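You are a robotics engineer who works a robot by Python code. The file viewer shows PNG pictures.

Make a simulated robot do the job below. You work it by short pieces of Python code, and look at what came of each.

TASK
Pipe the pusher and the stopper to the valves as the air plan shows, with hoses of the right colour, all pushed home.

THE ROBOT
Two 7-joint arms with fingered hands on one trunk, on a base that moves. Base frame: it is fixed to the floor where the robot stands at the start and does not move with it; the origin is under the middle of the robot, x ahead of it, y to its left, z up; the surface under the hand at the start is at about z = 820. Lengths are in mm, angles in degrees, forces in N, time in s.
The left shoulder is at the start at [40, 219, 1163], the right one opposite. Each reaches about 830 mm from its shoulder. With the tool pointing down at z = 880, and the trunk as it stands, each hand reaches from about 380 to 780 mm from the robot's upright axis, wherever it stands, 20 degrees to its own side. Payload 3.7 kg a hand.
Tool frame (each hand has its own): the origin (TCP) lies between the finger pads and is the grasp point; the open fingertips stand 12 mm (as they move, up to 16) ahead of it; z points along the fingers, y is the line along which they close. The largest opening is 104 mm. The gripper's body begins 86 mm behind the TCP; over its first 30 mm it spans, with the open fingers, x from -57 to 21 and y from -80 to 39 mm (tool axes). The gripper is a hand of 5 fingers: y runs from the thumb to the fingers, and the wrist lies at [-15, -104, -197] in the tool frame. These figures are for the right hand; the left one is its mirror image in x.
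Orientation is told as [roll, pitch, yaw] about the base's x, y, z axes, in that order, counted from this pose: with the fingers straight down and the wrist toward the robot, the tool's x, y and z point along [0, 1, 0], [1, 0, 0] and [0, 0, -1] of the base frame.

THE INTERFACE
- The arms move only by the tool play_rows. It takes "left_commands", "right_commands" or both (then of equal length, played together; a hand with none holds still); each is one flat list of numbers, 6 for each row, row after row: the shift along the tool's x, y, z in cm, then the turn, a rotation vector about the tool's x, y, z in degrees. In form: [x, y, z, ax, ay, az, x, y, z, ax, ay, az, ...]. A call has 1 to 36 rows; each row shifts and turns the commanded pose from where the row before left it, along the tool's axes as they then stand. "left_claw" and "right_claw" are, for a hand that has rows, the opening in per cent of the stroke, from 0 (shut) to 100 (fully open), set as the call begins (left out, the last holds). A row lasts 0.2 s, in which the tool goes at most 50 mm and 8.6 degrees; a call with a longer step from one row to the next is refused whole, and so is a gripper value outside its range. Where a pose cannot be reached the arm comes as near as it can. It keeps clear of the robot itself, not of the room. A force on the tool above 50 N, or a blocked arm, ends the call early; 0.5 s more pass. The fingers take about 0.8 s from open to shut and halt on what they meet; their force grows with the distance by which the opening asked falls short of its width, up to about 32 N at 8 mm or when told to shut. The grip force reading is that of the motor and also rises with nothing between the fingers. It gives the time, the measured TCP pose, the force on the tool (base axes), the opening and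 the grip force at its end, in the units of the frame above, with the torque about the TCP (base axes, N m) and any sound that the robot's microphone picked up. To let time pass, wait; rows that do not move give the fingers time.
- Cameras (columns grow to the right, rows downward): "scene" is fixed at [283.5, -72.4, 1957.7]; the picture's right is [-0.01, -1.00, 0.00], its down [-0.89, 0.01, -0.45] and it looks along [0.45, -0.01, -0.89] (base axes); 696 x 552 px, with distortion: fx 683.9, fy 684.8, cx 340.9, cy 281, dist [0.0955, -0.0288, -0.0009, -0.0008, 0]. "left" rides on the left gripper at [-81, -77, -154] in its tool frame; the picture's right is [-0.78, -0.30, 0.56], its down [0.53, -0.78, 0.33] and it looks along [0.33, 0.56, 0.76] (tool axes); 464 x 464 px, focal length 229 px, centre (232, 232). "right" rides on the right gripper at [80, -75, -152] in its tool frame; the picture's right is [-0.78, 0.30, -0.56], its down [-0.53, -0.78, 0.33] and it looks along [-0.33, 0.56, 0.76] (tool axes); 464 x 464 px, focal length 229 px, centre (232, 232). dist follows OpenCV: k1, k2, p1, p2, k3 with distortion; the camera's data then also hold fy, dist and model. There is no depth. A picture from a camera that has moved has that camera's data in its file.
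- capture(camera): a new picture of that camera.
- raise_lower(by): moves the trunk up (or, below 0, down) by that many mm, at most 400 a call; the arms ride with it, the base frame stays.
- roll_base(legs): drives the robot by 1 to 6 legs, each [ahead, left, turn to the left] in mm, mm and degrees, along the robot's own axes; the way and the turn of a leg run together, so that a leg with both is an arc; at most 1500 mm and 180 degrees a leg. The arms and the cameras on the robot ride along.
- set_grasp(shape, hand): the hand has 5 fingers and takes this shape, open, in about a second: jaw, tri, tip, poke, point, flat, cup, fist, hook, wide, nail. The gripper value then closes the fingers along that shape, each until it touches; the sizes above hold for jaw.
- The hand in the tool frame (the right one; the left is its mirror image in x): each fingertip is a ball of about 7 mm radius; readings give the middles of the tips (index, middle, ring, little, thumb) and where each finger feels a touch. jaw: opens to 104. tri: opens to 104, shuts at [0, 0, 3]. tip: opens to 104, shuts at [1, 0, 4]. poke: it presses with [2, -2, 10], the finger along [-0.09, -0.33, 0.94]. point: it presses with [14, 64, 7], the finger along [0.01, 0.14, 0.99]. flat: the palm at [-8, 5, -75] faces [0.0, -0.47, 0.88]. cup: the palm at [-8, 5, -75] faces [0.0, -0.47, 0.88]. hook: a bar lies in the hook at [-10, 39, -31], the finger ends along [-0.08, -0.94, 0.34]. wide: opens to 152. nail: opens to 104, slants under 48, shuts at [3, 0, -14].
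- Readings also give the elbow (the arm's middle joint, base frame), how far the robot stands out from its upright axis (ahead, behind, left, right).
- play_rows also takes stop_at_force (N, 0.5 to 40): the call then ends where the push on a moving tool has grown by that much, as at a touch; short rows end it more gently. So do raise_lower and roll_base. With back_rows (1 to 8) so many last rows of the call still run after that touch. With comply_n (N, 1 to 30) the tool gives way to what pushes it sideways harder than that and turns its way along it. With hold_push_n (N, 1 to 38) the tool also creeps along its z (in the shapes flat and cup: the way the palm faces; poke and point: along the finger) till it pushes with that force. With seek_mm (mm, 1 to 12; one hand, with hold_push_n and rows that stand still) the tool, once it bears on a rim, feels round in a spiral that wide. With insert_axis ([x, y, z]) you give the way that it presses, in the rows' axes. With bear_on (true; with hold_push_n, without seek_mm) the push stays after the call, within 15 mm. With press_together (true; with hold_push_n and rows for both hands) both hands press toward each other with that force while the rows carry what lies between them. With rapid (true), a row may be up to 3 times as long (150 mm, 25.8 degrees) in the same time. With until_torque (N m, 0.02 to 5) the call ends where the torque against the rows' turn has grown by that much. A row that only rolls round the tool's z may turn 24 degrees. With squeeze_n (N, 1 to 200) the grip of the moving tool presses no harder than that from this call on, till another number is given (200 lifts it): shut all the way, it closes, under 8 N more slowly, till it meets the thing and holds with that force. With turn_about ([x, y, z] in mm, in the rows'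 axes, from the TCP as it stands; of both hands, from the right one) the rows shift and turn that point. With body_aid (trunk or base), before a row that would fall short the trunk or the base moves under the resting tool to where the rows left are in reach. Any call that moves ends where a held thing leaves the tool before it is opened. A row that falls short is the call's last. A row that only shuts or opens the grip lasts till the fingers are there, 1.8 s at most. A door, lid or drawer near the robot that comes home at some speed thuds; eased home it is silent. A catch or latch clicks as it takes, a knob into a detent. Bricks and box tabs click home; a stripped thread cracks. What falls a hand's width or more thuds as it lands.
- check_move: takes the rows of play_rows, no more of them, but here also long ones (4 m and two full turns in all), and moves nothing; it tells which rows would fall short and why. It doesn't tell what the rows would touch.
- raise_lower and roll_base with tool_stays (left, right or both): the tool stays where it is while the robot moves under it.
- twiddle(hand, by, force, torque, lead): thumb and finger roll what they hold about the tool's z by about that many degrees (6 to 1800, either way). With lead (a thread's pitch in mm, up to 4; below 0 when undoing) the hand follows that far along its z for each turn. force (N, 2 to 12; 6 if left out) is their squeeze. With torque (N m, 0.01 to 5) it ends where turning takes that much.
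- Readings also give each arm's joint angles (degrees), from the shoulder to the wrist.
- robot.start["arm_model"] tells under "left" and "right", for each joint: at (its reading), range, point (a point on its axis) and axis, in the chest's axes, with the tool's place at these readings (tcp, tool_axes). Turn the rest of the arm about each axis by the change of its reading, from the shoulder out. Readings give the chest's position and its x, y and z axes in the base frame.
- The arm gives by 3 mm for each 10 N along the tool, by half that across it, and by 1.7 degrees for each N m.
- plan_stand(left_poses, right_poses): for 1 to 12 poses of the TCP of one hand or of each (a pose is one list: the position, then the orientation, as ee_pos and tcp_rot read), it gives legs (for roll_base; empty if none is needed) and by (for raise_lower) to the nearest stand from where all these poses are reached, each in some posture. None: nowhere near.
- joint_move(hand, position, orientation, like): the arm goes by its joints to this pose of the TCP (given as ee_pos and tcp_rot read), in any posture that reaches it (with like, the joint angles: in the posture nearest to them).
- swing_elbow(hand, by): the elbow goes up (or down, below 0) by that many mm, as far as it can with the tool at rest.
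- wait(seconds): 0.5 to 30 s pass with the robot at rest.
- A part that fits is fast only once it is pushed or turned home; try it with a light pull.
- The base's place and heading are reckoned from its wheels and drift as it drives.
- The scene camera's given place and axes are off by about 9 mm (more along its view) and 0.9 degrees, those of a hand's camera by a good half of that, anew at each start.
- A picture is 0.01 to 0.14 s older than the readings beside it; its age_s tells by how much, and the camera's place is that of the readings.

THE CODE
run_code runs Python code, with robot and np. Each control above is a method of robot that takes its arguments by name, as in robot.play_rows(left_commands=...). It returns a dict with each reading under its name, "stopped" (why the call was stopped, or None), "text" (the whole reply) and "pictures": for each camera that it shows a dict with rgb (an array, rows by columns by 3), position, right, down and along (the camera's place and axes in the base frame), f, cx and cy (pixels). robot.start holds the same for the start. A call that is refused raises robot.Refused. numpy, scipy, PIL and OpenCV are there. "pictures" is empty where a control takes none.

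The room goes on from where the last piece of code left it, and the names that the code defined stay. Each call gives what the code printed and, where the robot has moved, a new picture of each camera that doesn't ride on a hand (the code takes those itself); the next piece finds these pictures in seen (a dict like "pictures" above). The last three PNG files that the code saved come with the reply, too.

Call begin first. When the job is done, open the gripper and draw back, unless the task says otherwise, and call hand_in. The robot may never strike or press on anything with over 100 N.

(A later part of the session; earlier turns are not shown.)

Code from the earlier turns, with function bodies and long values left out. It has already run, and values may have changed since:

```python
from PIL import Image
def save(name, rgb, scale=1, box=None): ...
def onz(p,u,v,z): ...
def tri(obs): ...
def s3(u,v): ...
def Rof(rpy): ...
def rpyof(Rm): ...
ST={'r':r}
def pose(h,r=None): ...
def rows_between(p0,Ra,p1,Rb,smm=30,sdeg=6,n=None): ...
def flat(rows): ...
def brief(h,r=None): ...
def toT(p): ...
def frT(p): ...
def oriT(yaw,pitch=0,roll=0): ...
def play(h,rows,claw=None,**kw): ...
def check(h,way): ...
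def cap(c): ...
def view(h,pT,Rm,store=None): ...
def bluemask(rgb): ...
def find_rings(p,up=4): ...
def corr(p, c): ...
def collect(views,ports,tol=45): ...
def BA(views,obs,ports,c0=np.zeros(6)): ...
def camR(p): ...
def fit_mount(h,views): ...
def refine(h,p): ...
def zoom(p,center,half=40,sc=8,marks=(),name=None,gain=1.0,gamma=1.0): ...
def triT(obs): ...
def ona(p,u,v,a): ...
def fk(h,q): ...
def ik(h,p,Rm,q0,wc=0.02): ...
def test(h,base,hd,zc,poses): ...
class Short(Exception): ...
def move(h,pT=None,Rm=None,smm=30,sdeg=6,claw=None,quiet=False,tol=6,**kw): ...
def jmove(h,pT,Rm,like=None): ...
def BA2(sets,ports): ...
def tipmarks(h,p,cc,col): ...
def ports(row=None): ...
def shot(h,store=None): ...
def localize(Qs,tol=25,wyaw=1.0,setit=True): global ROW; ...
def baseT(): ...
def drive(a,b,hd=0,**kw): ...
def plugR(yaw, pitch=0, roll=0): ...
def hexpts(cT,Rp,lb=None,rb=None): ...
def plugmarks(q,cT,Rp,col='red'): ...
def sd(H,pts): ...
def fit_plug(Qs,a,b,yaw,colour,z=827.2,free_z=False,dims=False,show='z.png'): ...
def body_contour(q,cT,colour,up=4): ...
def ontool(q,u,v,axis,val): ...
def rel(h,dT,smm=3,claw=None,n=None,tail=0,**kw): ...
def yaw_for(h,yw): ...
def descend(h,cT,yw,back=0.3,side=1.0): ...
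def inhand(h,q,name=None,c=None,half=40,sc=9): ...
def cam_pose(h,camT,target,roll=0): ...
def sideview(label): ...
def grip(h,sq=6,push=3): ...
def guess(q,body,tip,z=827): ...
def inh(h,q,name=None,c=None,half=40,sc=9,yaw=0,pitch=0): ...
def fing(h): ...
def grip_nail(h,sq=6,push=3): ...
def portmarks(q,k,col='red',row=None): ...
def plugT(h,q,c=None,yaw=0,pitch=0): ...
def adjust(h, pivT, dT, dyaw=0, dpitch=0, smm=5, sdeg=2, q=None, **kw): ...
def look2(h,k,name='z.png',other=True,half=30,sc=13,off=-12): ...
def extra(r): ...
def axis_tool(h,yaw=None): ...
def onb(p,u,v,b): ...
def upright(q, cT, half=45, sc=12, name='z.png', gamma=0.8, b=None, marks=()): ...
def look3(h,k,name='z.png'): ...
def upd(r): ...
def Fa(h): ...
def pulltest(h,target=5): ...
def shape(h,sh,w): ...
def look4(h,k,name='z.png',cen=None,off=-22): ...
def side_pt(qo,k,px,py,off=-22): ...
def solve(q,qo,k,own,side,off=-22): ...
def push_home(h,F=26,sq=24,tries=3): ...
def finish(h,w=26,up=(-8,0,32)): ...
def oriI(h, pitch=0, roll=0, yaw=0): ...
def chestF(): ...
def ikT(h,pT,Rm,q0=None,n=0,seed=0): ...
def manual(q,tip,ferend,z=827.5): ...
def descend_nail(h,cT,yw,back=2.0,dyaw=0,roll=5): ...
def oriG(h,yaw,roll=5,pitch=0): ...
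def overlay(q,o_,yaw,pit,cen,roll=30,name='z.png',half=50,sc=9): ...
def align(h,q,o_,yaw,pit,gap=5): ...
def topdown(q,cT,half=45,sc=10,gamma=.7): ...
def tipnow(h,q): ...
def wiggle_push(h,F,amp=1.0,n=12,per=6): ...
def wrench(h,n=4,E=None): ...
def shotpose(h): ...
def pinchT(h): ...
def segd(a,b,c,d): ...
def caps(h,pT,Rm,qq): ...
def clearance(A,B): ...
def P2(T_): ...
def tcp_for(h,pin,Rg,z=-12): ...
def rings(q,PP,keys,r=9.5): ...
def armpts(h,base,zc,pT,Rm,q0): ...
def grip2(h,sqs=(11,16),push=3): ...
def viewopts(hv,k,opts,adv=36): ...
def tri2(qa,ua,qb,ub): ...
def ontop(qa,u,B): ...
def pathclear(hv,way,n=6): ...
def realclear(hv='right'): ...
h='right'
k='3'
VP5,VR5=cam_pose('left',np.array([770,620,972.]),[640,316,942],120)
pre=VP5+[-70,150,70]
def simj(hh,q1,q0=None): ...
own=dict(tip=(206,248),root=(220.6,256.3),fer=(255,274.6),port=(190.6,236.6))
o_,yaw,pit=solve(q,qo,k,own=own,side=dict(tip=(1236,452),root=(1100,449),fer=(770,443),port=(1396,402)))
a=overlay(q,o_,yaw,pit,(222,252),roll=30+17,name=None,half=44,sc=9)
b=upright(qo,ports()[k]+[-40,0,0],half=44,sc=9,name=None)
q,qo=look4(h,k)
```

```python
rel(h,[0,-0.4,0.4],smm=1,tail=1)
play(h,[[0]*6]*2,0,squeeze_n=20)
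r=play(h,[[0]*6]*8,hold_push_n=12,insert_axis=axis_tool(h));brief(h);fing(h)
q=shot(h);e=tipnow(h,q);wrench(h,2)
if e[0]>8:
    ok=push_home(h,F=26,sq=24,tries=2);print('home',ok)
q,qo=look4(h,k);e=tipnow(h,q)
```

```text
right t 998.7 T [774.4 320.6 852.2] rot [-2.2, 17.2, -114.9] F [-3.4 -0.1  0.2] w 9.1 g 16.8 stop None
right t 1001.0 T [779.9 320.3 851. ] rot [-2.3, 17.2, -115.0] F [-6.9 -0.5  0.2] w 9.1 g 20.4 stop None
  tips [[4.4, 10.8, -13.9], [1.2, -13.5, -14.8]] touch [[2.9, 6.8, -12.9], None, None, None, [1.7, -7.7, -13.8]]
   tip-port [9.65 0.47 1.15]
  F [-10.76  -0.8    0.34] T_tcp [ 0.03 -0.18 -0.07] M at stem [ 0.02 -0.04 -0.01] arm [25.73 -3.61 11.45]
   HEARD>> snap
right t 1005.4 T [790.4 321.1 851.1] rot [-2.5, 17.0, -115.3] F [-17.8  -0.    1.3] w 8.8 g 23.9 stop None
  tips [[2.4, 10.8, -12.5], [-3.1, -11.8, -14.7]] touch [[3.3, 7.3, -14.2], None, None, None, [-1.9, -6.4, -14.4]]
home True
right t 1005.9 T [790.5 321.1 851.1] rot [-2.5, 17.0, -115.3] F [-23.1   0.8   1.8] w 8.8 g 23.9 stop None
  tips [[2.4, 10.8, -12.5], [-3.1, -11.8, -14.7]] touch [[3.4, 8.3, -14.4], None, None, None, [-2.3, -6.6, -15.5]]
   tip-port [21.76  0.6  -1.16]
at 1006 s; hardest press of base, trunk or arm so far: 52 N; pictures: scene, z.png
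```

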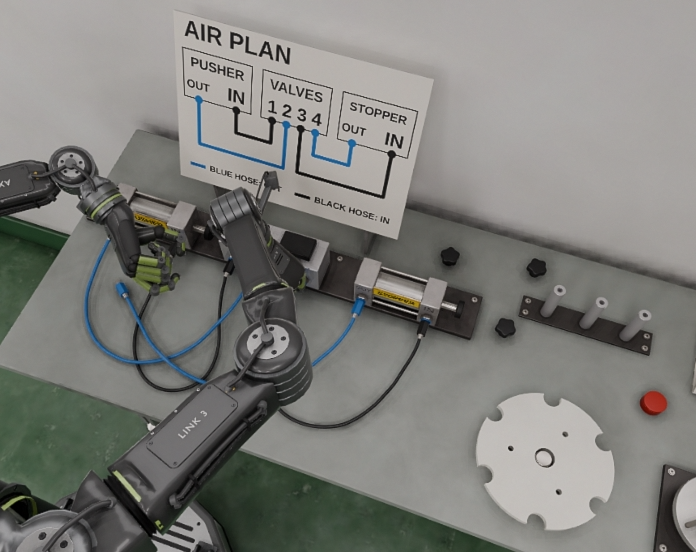

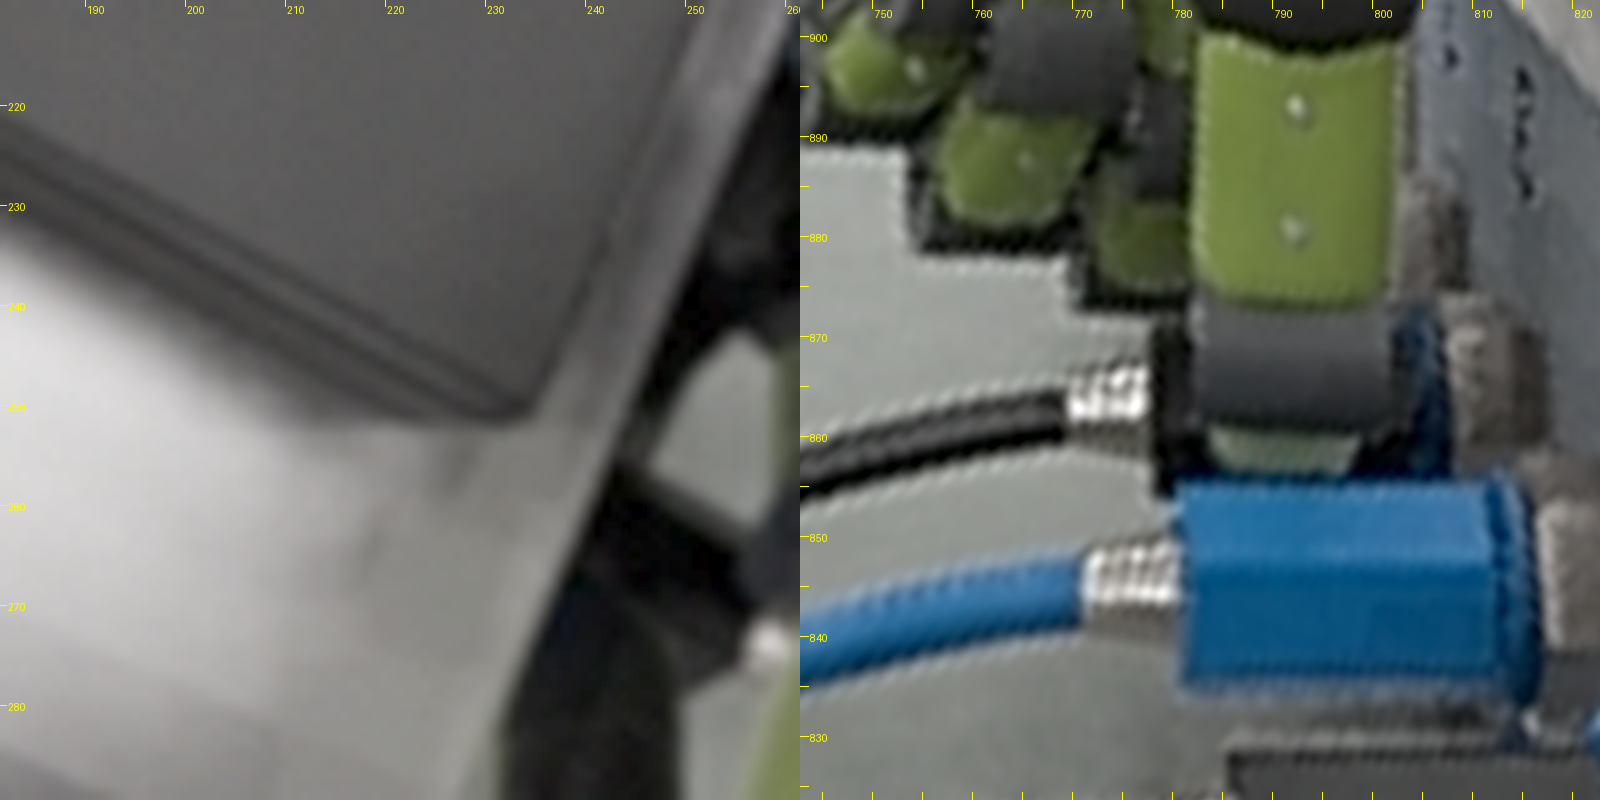

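```python
rel(h,[-8,0,0],smm=1,tail=2)
finish(h,w=22,up=(-8,-9,32))
move(h,[720,320,925],oriG(h,-85,8),smm=10)
q=shot(h);save('l.png',q['rgb'],2)
park=VP5+[-90,420,110]
print([ (round(m),np.round(qq),np.round(e)) for m,qq,e in ikT('left',park,VR5)])
check('left',[(pre,VR5),(park,VR5)])
```

```text
right t 1008.1 T [789.8 321.3 851.2] rot [-2.4, 17.2, -114.9] F [-7.6  0.6 -0. ] w 8.8 g 23.9 stop None
right t 1009.2 T [788.4 322.  850.8] rot [-2.2, 17.3, -114.8] F [-2.5  1.3 -1. ] w 8.7 g 24.4 stop None
right t 1010.1 T [788.3 322.  850.9] rot [-2.2, 17.3, -114.8] F [-0.5  0.1 -1.8] w 8.7 g 24.6 stop None
right t 1011.0 T [788.1 322.  850.9] rot [-2.2, 17.3, -114.8] F [ 2.2  0.8 -2.2] w 8.7 g 23.9 stop None
right t 1011.9 T [787.  321.3 851.6] rot [-2.2, 17.3, -114.8] F [ 5.3  0.6 -2.4] w 8.7 g 23.8 stop None
  tips [[2.4, 10.8, -12.5], [-1.6, -12.0, -16.0]] touch [[2.9, 7.3, -14.5], None, None, None, [0.3, -6.6, -15.2]]
right t 1012.5 T [787.2 321.3 851.7] rot [-2.3, 17.2, -114.9] F [ 1.8  1.6 -3.6] w 8.6 g 24.0 stop None
right t 1014.2 T [788.8 320.1 851.8] rot [-2.2, 17.2, -115.0] F [ 0.2  0.5 -0.3] w 23.3 g 0.0 stop None
  tips [[2.3, 18.9, -14.5], [1.4, -18.7, -15.9]] touch None
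right t 1016.0 T [780.8 311.3 884.3] rot [-2.2, 17.2, -115.0] F [-0.2 -0.6  0.5] w 23.3 g 0.0 stop None
right t 1018.2 T [719.2 319.5 926. ] rot [0.0, 7.8, -104.7] F [-0.7  0.5  0.3] w 23.3 g 0.1 stop None
[(8, array([ 100.,   70., -102.,   76.,  -23.,  107.,   -6.]), array([ 393., 1051., 1201.]))]
every row is in reach
left fingertips at the last pose, as now bent (base frame): [[869.0, 604.0, 1081.0], [894.0, 627.0, 1108.0], [893.0, 628.0, 1127.0], [892.0, 630.0, 1140.0], [911.0, 598.0, 1090.0]]
at 1019 s; hardest press of base, trunk or arm so far: 52 N; pictures: scene, l.png
```

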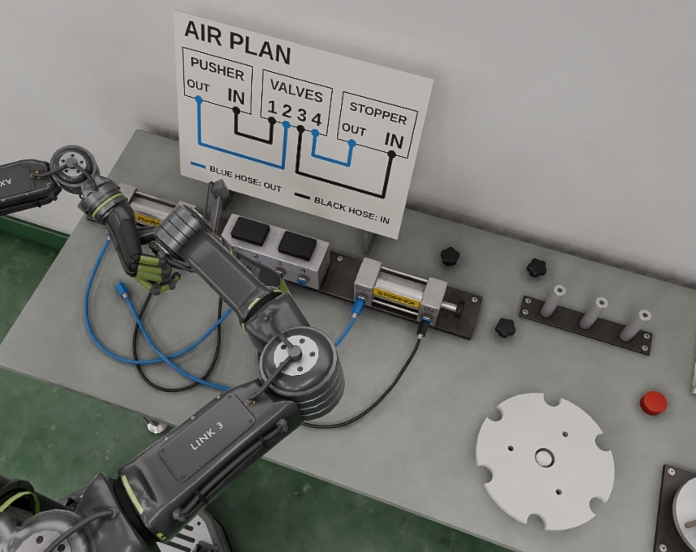

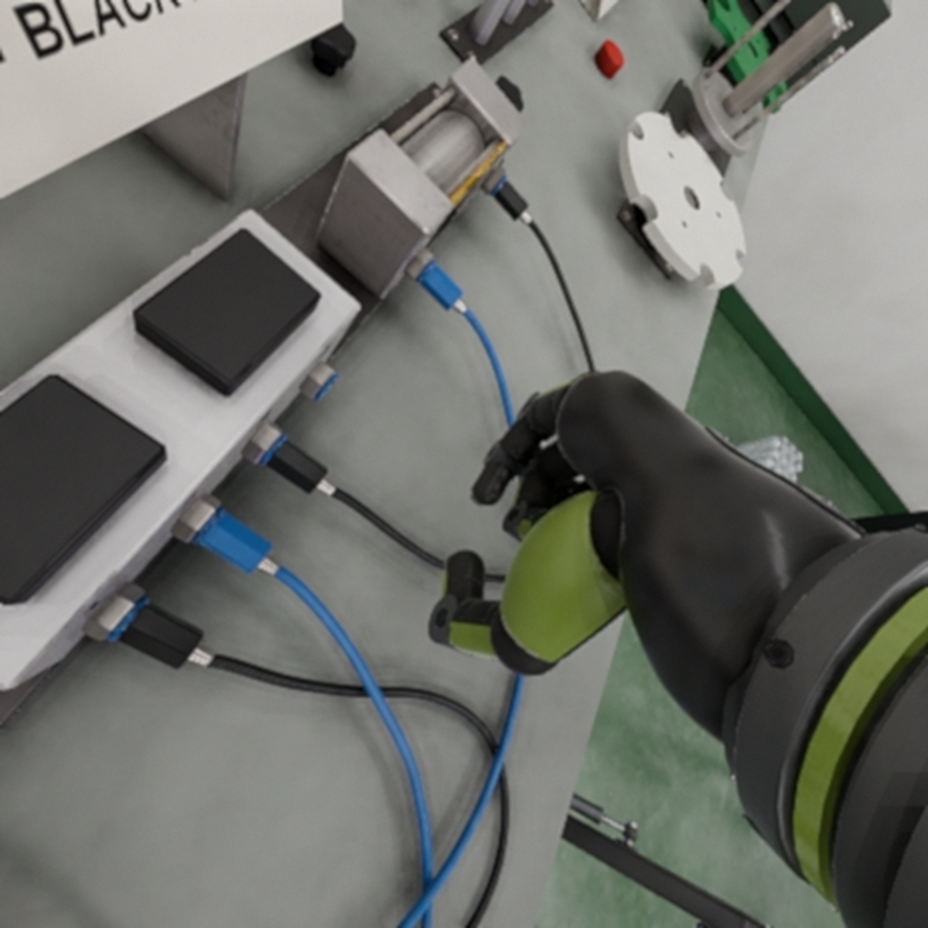

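```python
park=VP5+[-80,390,100]
move('left',pre,VR5,smm=15)
move('left',park,VR5,smm=20)
play(h,[[0]*6]*3,26)
way=[(np.array([690,480,930]),oriG(h,-50,4)),(np.array([697,578,895]),oriG(h,-36,4))]
c,ob=pathclear('right',way)
assert min(c)>20
for w_ in way: move(h,*w_,smm=12)
q=shot(h);cD,ywD=fit_plug([q],699,583,54,'blue');save('l.png',q['rgb'],2)
```

```text
left t 1022.0 T [ 652.6  585.1 1043.4] rot [67.2, 10.5, 170.4] F [ 0.4 -0.6 -0.2] w 27.2 g 0.0 stop None
left t 1025.1 T [ 641.6  827.7 1073.6] rot [67.1, 10.5, 170.3] F [ 0.1 -0.7 -1.2] w 27.2 g 0.1 stop None
clear [328, 315, 289, 264, 241, 218, 203, 187, 170, 155, 140, 125] spindle [575, 591, 608, 626, 644, 662, 671, 680, 689, 697, 705, 714] last elbow [ 579.  349. 1208.]
right t 1029.7 T [691.2 480.5 928.9] rot [-0.3, 3.8, -70.1] F [-0.4  0.1 -1. ] w 26.9 g 0.0 stop None
right t 1032.1 T [697.5 579.2 896.4] rot [0.2, 4.4, -55.9] F [-0.3  0.6 -0.8] w 26.9 g 0.0 stop None
plug a,b,yaw,z,L,R,pitch [700.84 584.87  56.26 827.2   25.29   9.08  -0.  ] rms 0.48
at 1033 s; hardest press of base, trunk or arm so far: 52 N; pictures: scene, z.png, l.png
```

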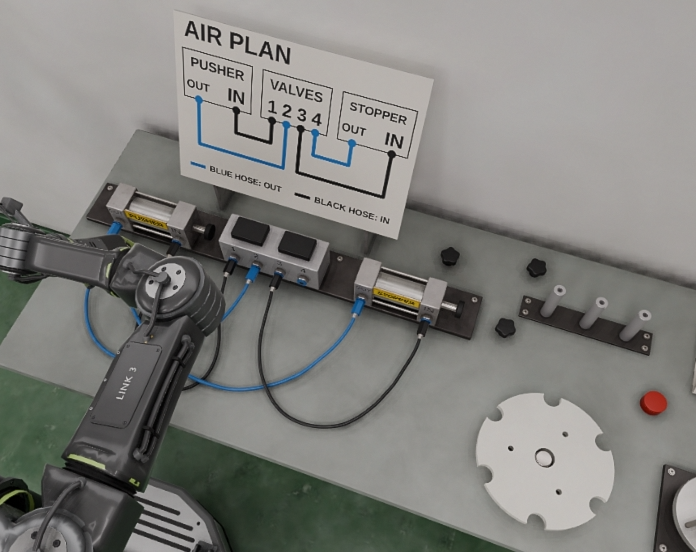

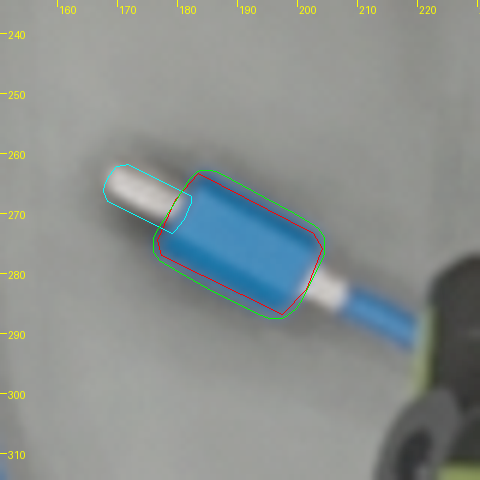

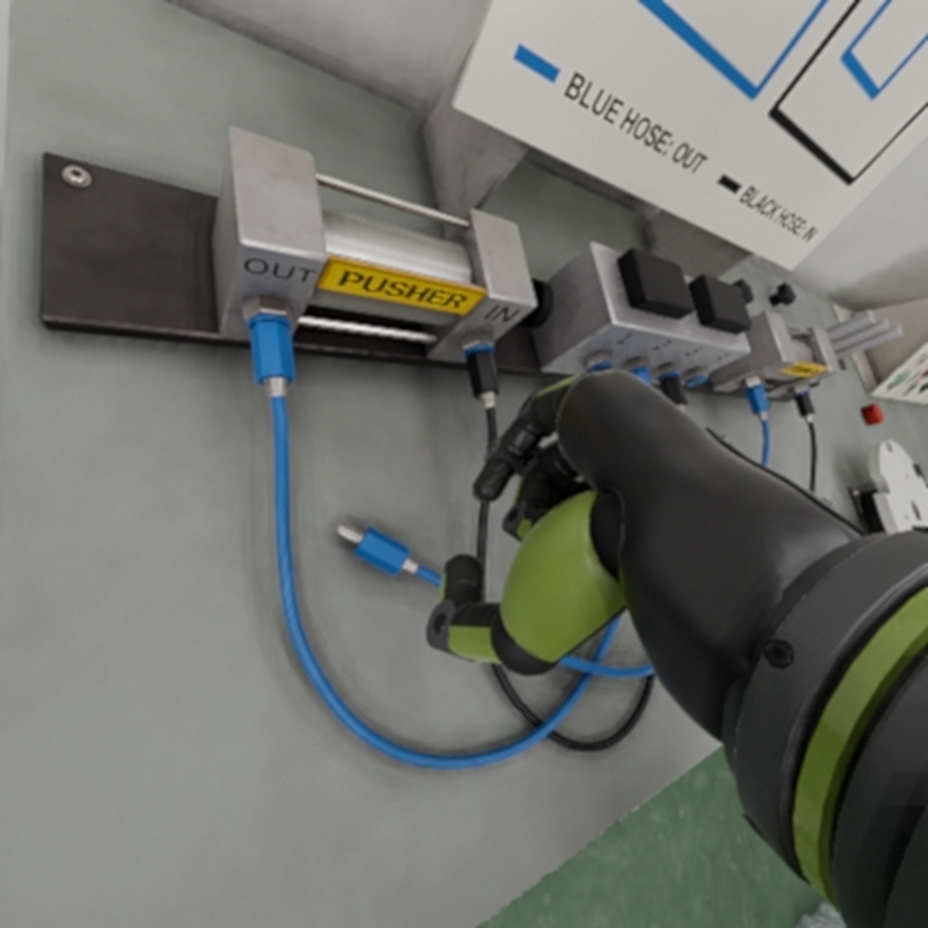

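```python
r=descend_nail(h,cD,ywD,back=2.3,roll=4)
q=shot(h);inh(h,q,'y.png');print('pinch',toT(q['tcp']+q['R']@np.array([2.5,-0.7,-14])),toT(q['tcp']))
if ST['r'].get('right_touch') and toT(ST['r']['right_ee_pos'])[2]<816: q=grip2(h)
```

```text
right t 1035.4 T [696.8 579.3 834.2] rot [0.1, 4.1, -53.9] F [-0.1 -0.4 -0.4] w 26.9 g 0.0 stop None
err [0.89 1.39]
right t 1037.1 T [697.  581.4 822. ] rot [0.1, 4.1, -53.9] F [0.6 1.  0. ] w 26.9 g 0.2 stop None
right t 1039.4 T [697.4 581.3 814.9] rot [0.1, 4.0, -53.9] F [-0.5  0.   0.7] w 26.9 g 0.0 stop stopped in row 9 (right hand): the force on the tool changed by as much as was asked; the commanded pose now lies on the row's line, as far along as the tool got
  tips [[2.6, 20.7, -14.0], [2.2, -19.7, -14.8]] touch [[5.1, 23.1, -6.3], None, None, None, None]
pinch [699.96 584.39 829.31] [698.32 582.52 815.29]
right t 1043.1 T [697.7 581.5 812.3] rot [0.2, 4.0, -53.9] F [-0.5 -0.1  3. ] w 11.1 g 6.3 stop None
  tips [[2.6, 11.1, -14.0], [2.3, -13.9, -14.9]] touch [[4.8, 9.5, -12.9], None, None, None, [2.2, -7.4, -15.2]]
right t 1044.2 T [697.7 582.1 816.2] rot [0.1, 4.1, -53.9] F [ 0.   0.1 -0.2] w 10.6 g 5.8 stop None
  tips [[3.3, 12.4, -13.5], [2.3, -13.9, -14.9]] touch [[4.1, 6.9, -14.3], None, None, None, [2.3, -8.5, -14.1]]
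right t 1046.5 T [697.8 582.2 816.2] rot [0.1, 4.1, -53.9] F [-0.2 -0.1 -0.1] w 9.1 g 10.7 stop None
  tips [[3.5, 10.5, -13.2], [2.0, -14.1, -15.1]] touch [[4.7, 7.3, -13.9], None, None, None, [1.7, -7.7, -14.6]]
right t 1048.3 T [697.8 582.2 816.3] rot [0.1, 4.1, -53.9] F [ 0.3 -0.  -0.2] w 8.1 g 15.5 stop None
  tips [[6.1, 9.6, -12.9], [3.2, -12.1, -14.4]] touch [[6.1, 7.4, -14.0], None, None, None, [3.1, -7.7, -14.2]]
at 1048 s; hardest press of base, trunk or arm so far: 52 N; pictures: scene, y.png, z.png
```

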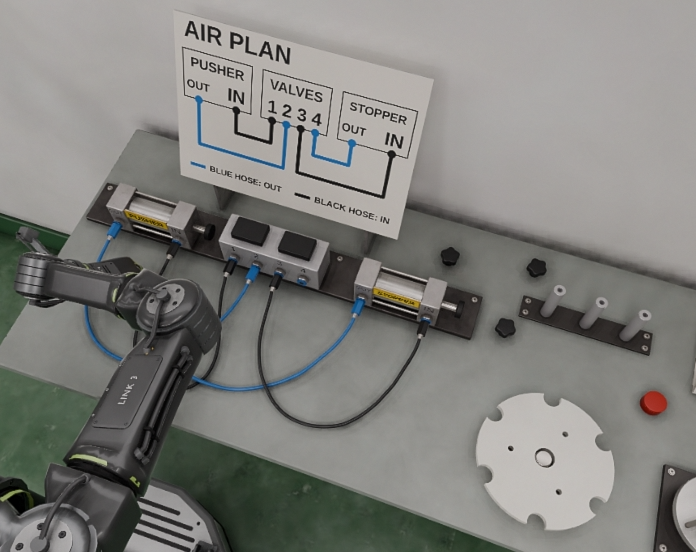

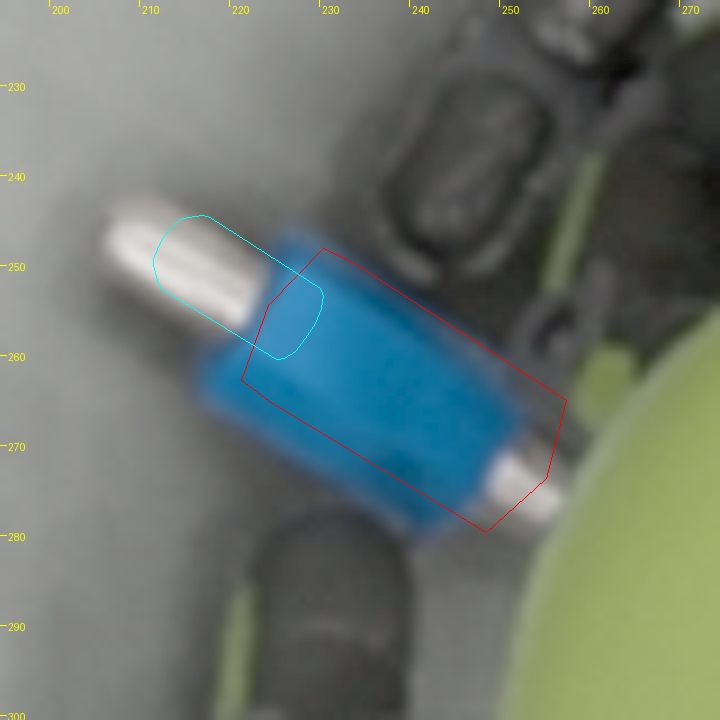

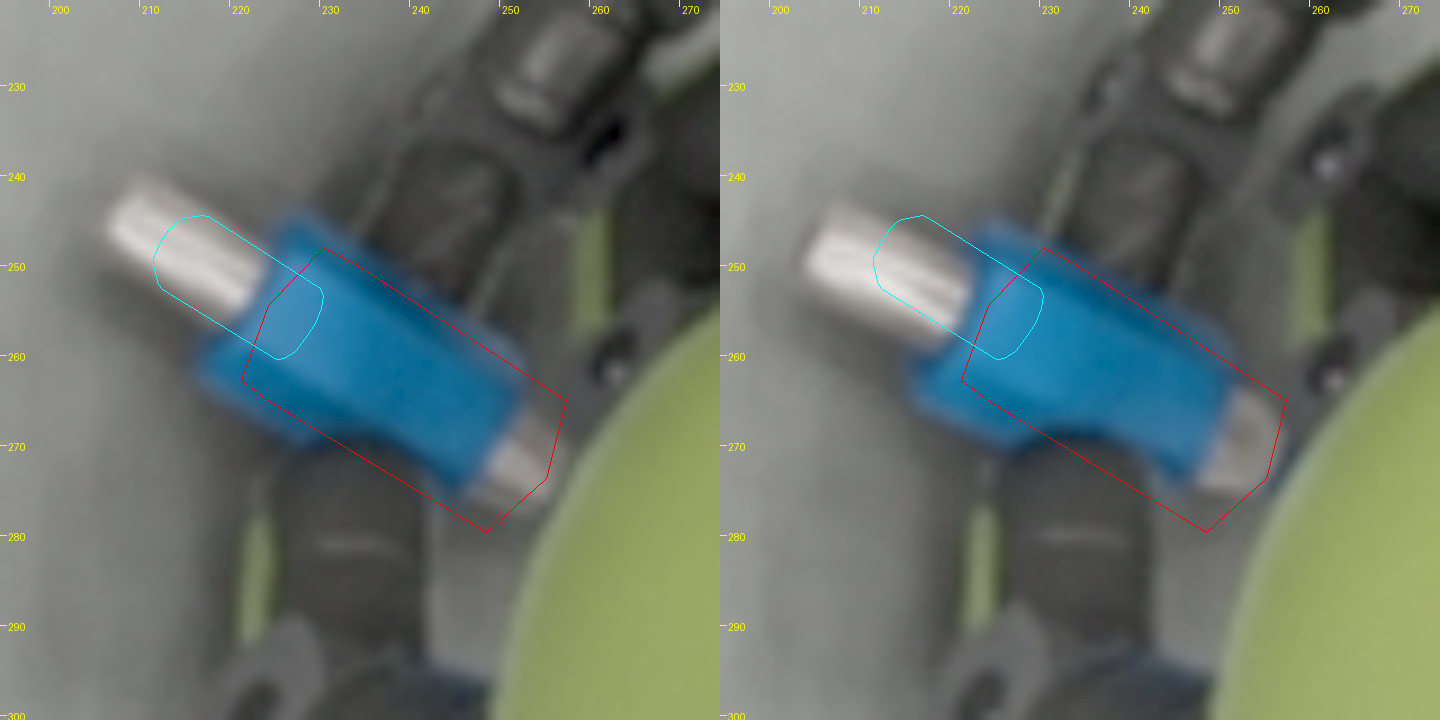

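```python
play(h,[[0]*6]*2,0,squeeze_n=8)
r=rel(h,[0,0,-6],smm=1,stop_at_force=2.5)
play(h,[[0]*6]*5,24);fing(h)
rel(h,[0,0,2],smm=1)
q=shot(h);cD,ywD=fit_plug([q],700,585,58,'blue',show=None)
pin=toT(q['tcp']+q['R']@np.array([2.5,-0.7,-14]));print('pinch',pin)
zoom(q,(232,260),40,9,plugmarks(q,cD,plugR(ywD)),'z.png',gamma=.6);
```

```text
right t 1050.8 T [698.6 581.8 814.8] rot [0.1, 4.1, -53.9] F [-0.1 -0.4  0.5] w 9.3 g 8.1 stop stopped in row 5 (right hand): the force on the tool changed by as much as was asked; the commanded pose now lies on the row's line, as far along as the tool got
  tips [[2.3, 19.6, -13.7], [1.1, -19.9, -14.8]] touch None
right t 1053.4 T [697.9 581.5 817.7] rot [0.1, 4.1, -53.9] F [-0.1 -0.7  0.1] w 25.6 g 0.1 stop None
plug a,b,yaw,z,L,R,pitch [699.92 586.27  61.47 827.2   25.03   9.13   0.  ] rms 0.72
pinch [699.33 582.11 832.11]
at 1054 s; hardest press of base, trunk or arm so far: 52 N; pictures: scene, z.png
```

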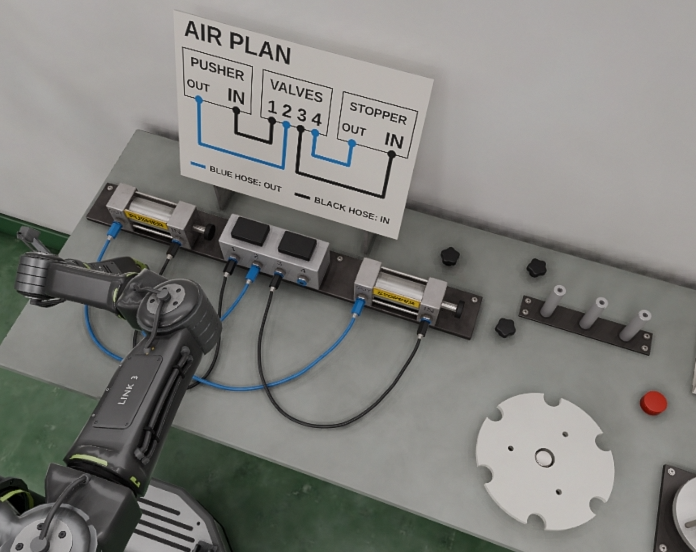

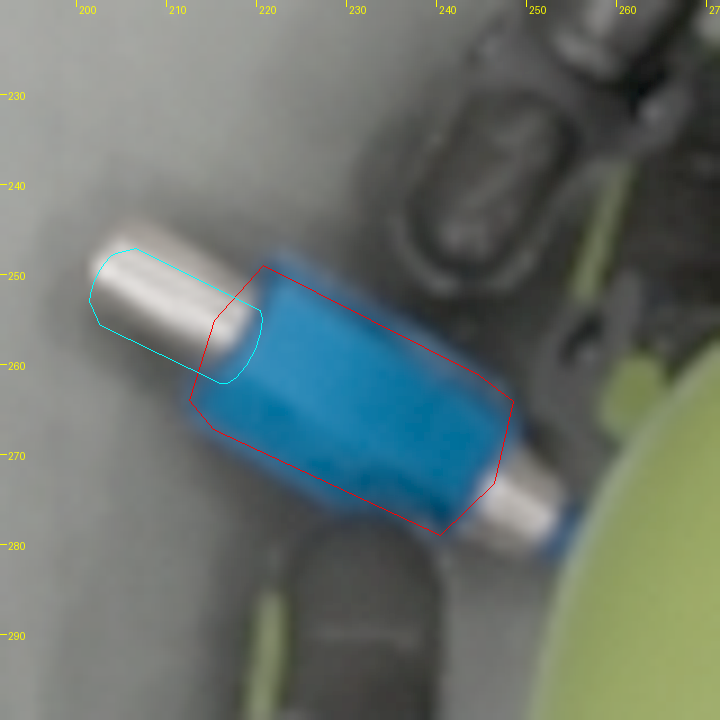

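```python
tg=np.array([700.3,586,827.3])-2.8*plugR(55.5)[:,0]
r=adjust(h,pin,[tg[0]-pin[0],tg[1]-pin[1],0],dyaw=-2,q=q,smm=2)
r=rel(h,[0,0,-7],smm=1,stop_at_force=2.5);fing(h)
q=grip2(h,sqs=(10,13,16))
```

```text
right t 1054.4 T [697.4 583.4 817. ] rot [0.0, 4.1, -55.5] F [0.6 0.2 0.5] w 25.6 g 0.1 stop None
right t 1056.2 T [698.6 582.8 814.3] rot [0.1, 4.1, -55.3] F [-0.4  1.   2.2] w 24.8 g 0.0 stop stopped in row 6 (right hand): the force on the tool changed by as much as was asked; the commanded pose now lies on the row's line, as far along as the tool got
  tips [[2.0, 19.0, -13.9], [1.1, -19.9, -14.8]] touch [[5.2, 22.6, -7.6], None, None, None, None]
right t 1058.5 T [698.1 583.  813.9] rot [0.1, 4.0, -55.5] F [-0.2 -0.7  2.9] w 10.3 g 6.3 stop None
  tips [[4.0, 10.8, -13.8], [2.2, -13.6, -14.8]] touch [[5.0, 10.5, -11.9], None, None, None, [2.0, -8.7, -13.7]]
right t 1059.6 T [697.4 580.9 817.6] rot [0.0, 4.1, -55.5] F [-0.2  0.3 -0.1] w 10.0 g 5.6 stop None
  tips [[3.7, 12.1, -12.8], [2.2, -13.6, -14.8]] touch [[5.4, 6.6, -14.4], None, None, None, [1.5, -7.7, -13.3]]
right t 1061.9 T [697.5 581.  817.6] rot [0.0, 4.1, -55.6] F [-0.3 -0.2 -0.4] w 10.0 g 10.1 stop None
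  tips [[2.5, 11.0, -13.9], [2.2, -13.6, -14.8]] touch [[2.8, 6.5, -15.3], None, None, None, [2.3, -9.3, -14.1]]
right t 1063.7 T [697.5 581.  817.6] rot [0.0, 4.1, -55.6] F [ 0.2  0.2 -0.1] w 9.5 g 13.3 stop None
  tips [[4.1, 11.5, -14.4], [2.2, -13.6, -14.8]] touch [[4.3, 7.7, -15.7], None, None, None, [2.3, -9.4, -14.2]]
right t 1065.5 T [697.5 581.  817.6] rot [0.0, 4.1, -55.4] F [0.  0.1 0.2] w 9.0 g 15.6 stop None
  tips [[2.7, 11.4, -13.9], [3.2, -13.1, -15.7]] touch [[4.2, 6.4, -14.0], None, None, None, [2.2, -7.8, -14.8]]
at 1066 s; hardest press of base, trunk or arm so far: 52 N; pictures: scene, z.png
```

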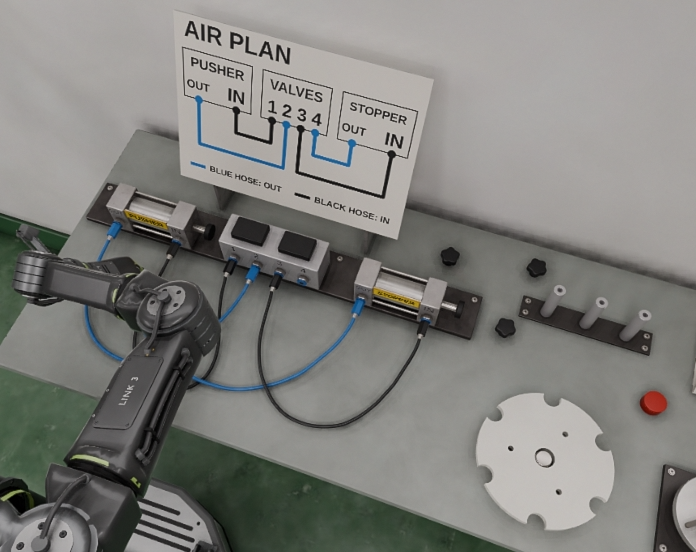

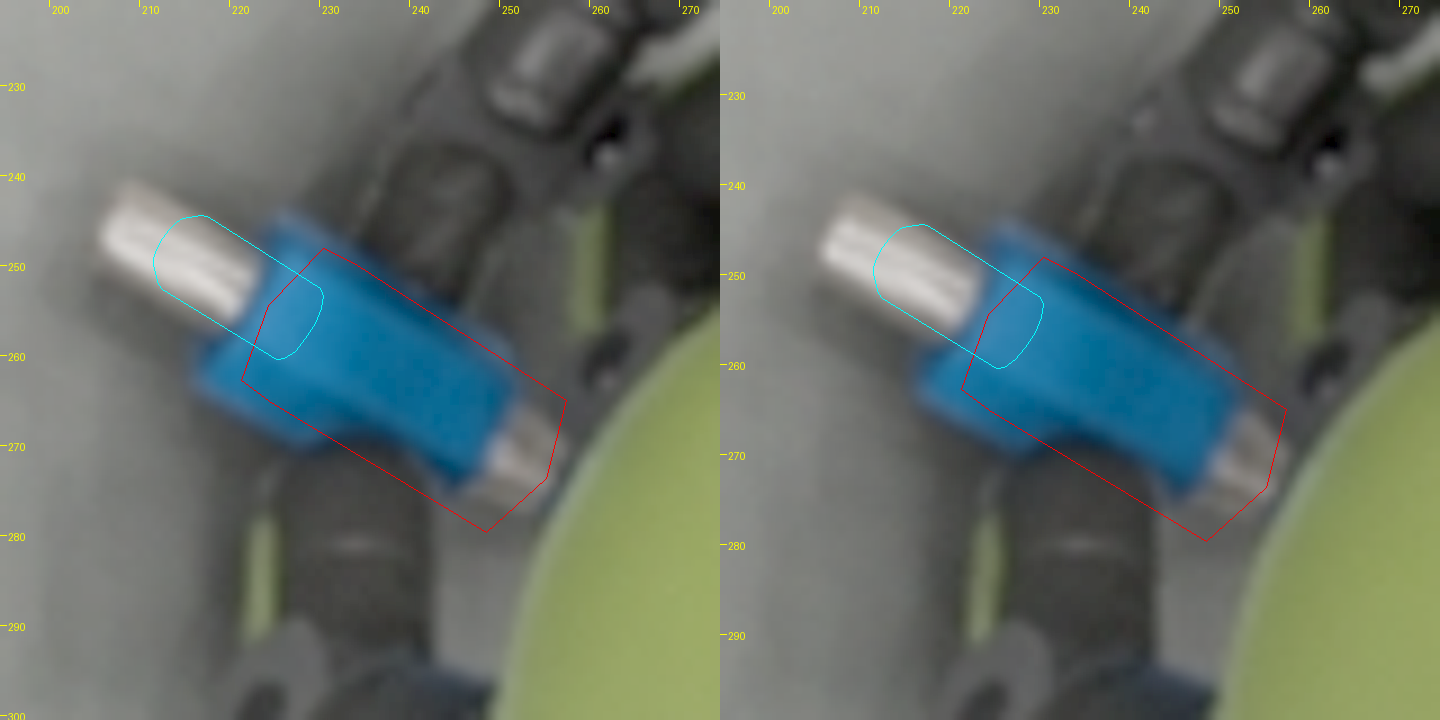

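```python
move(h,[698,572,893],oriG(h,-40,4),smm=8);fing(h)
move(h,[705,450,900],oriG(h,-65,6),smm=8,sdeg=3);fing(h)
p=cap('scene');save('s.png',p['rgb'],3,(20,200,460,480))
move(h,[712,350,897],oriG(h,-83,10),smm=7,sdeg=3);fing(h)
q=shot(h);inh(h,q,'z.png');save('l.png',q['rgb'],2)
```

```text
right t 1067.8 T [697.9 572.2 893.4] rot [-0.1, 4.0, -60.2] F [ 0.1  0.4 -0.2] w 9.0 g 16.1 stop None
  tips [[2.7, 11.4, -13.9], [3.2, -13.1, -15.7]] touch [[4.3, 6.7, -14.1], None, None, None, [2.0, -7.8, -14.1]]
right t 1071.4 T [705.  450.4 900.2] rot [0.1, 5.7, -85.0] F [ 0.4 -0.1 -0.9] w 8.5 g 15.9 stop None
  tips [[3.0, 10.2, -14.1], [2.8, -14.2, -15.0]] touch [[4.8, 6.7, -13.6], None, None, None, [2.5, -9.1, -13.9]]
right t 1074.9 T [710.5 350.1 897.5] rot [0.2, 10.0, -102.9] F [0.3 0.6 0. ] w 8.4 g 15.7 stop None
  tips [[3.0, 10.2, -14.1], [2.8, -14.2, -15.0]] touch [[3.7, 6.1, -14.2], None, None, None, [2.2, -8.9, -15.1]]
at 1076 s; hardest press of base, trunk or arm so far: 52 N; pictures: scene, s.png, z.png, l.png
```

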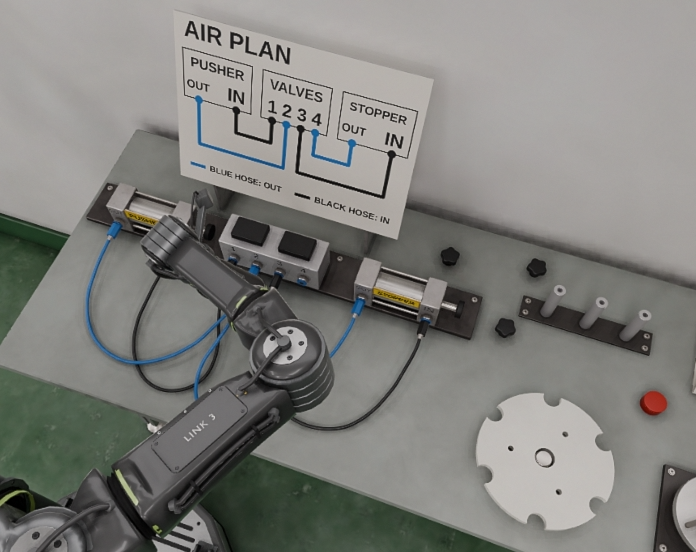

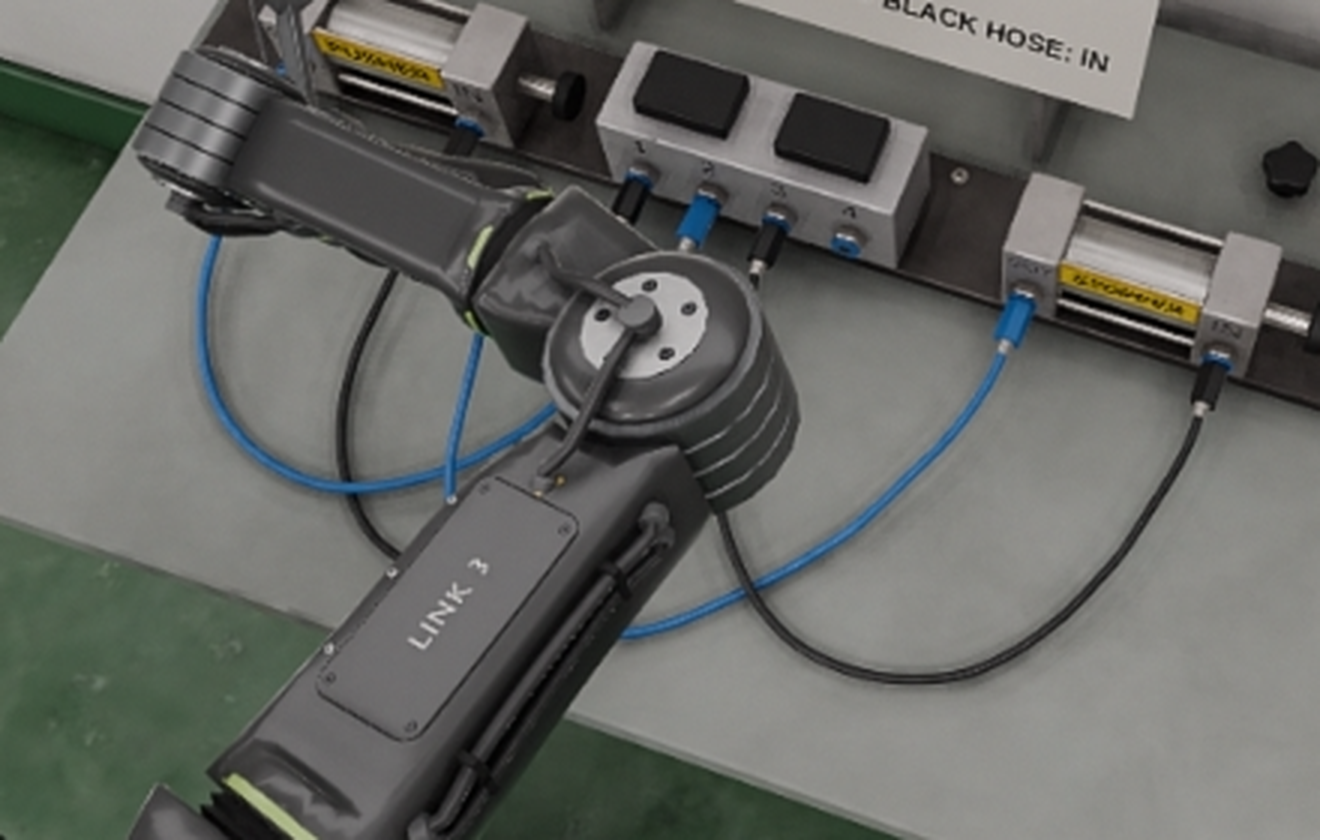

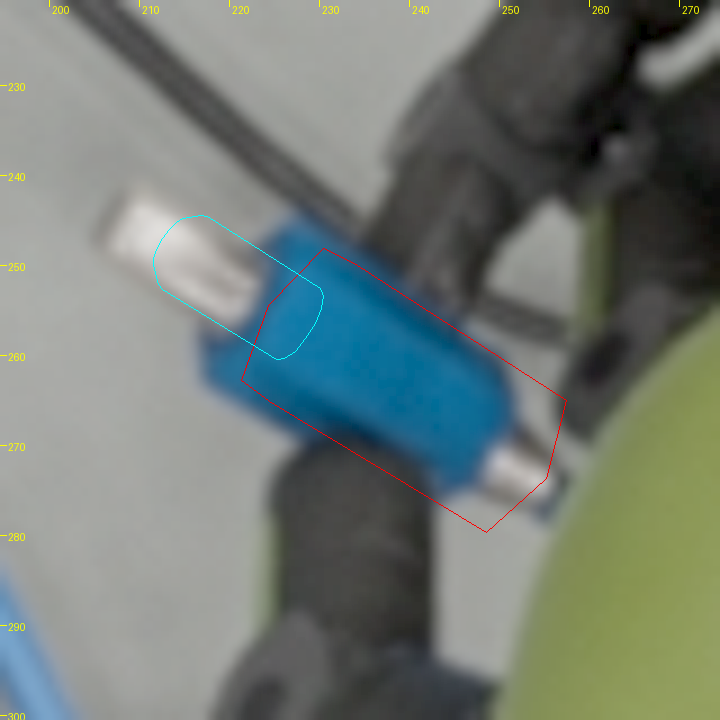

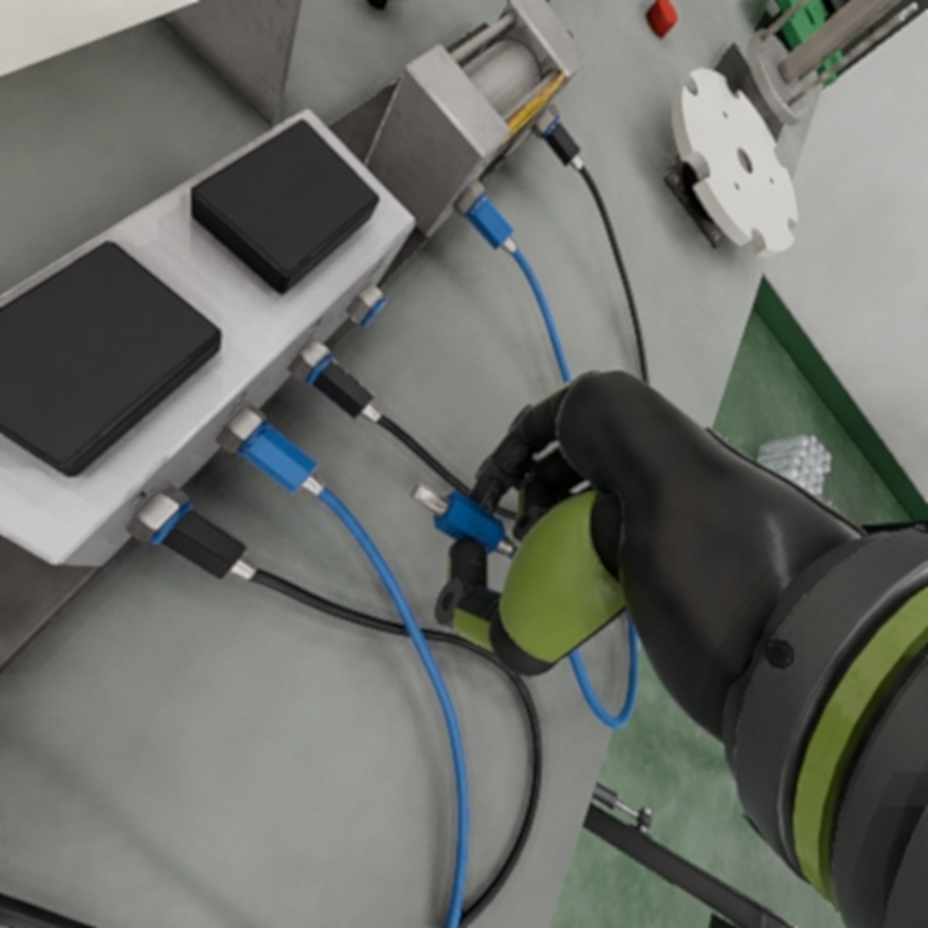

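```python
k='4';X=toT(onz(q,188,155.5,863.8));print(X,ports()[k])
P_=ports()[k];Rg=oriG(h,-92,17,2)
move(h,tcp_for(h,P_+[-75,3,35],Rg,-14),Rg,smm=7,sdeg=3);fing(h)
r=move(h,tcp_for(h,P_+[-66,0,6],Rg,-14),Rg,smm=6,stop_at_force=3)
r=move(h,tcp_for(h,P_+[-49,0,2],Rg,-14),Rg,smm=6,stop_at_force=3);fing(h)
VP6=VP5+[0,-35,0]
c,ob=pathclear('left',[(pre,VR5),(VP6,VR5)])
assert min(c)>20
move('left',pre,VR5,smm=20)
r=move('left',VP6,VR5,smm=10,stop_at_force=3);print(ST['r']['left_joint angles'])
q,qo=look4('right',k);save('l.png',qo['rgb'],2)
```

```text
[802.55 270.17 863.8 ] [804.35 270.39 863.7 ]
right t 1078.2 T [728.1 275.7 884.9] rot [-2.3, 17.1, -112.9] F [ 0.3 -0.1 -0.3] w 8.2 g 16.1 stop None
  tips [[3.0, 10.2, -14.1], [1.6, -12.9, -14.8]] touch [[2.9, 5.9, -14.0], None, None, None, [2.2, -9.2, -15.0]]
right t 1079.9 T [734.3 274.3 856.1] rot [-2.2, 17.1, -112.6] F [-0.8  0.7 -0.1] w 8.2 g 16.1 stop None
right t 1081.3 T [753.3 272.5 852.1] rot [-2.2, 17.1, -112.6] F [ 0.2  0.4 -0.1] w 8.6 g 16.4 stop None
  tips [[3.0, 10.2, -14.1], [1.8, -12.5, -15.0]] touch [[2.6, 6.2, -14.2], None, None, None, [2.6, -8.2, -14.8]]
clear [328, 328, 328, 299, 261, 224, 192, 161, 131, 103, 76, 48] spindle [1160, 1119, 1078, 1038, 997, 957, 925, 894, 863, 833, 802, 772] last elbow [ 569.  796. 1104.]
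left t 1087.3 T [ 654.   585.6 1041.7] rot [67.0, 10.5, 170.3] F [-0.4 -0.   0.2] w 27.2 g 0.0 stop None
left t 1096.9 T [722.3 398.4 974.2] rot [67.0, 10.5, 170.3] F [-0.3  0.6  0.7] w 27.2 g 0.1 stop None
[73.8, 10.7, -80.9, 61.3, -42.6, 66.9, 13.4]
right t 1097.4 T [752.3 272.7 850.9] rot [-2.1, 17.1, -112.5] F [ 0.  -0.2  0. ] w 8.4 g 15.9 stop None
  tips [[2.6, 9.8, -14.0], [2.7, -13.4, -15.0]] touch [[3.2, 7.2, -14.4], None, None, None, [2.2, -7.8, -14.6]]
at 1097 s; hardest press of base, trunk or arm so far: 52 N; pictures: scene, z.png, l.png
```

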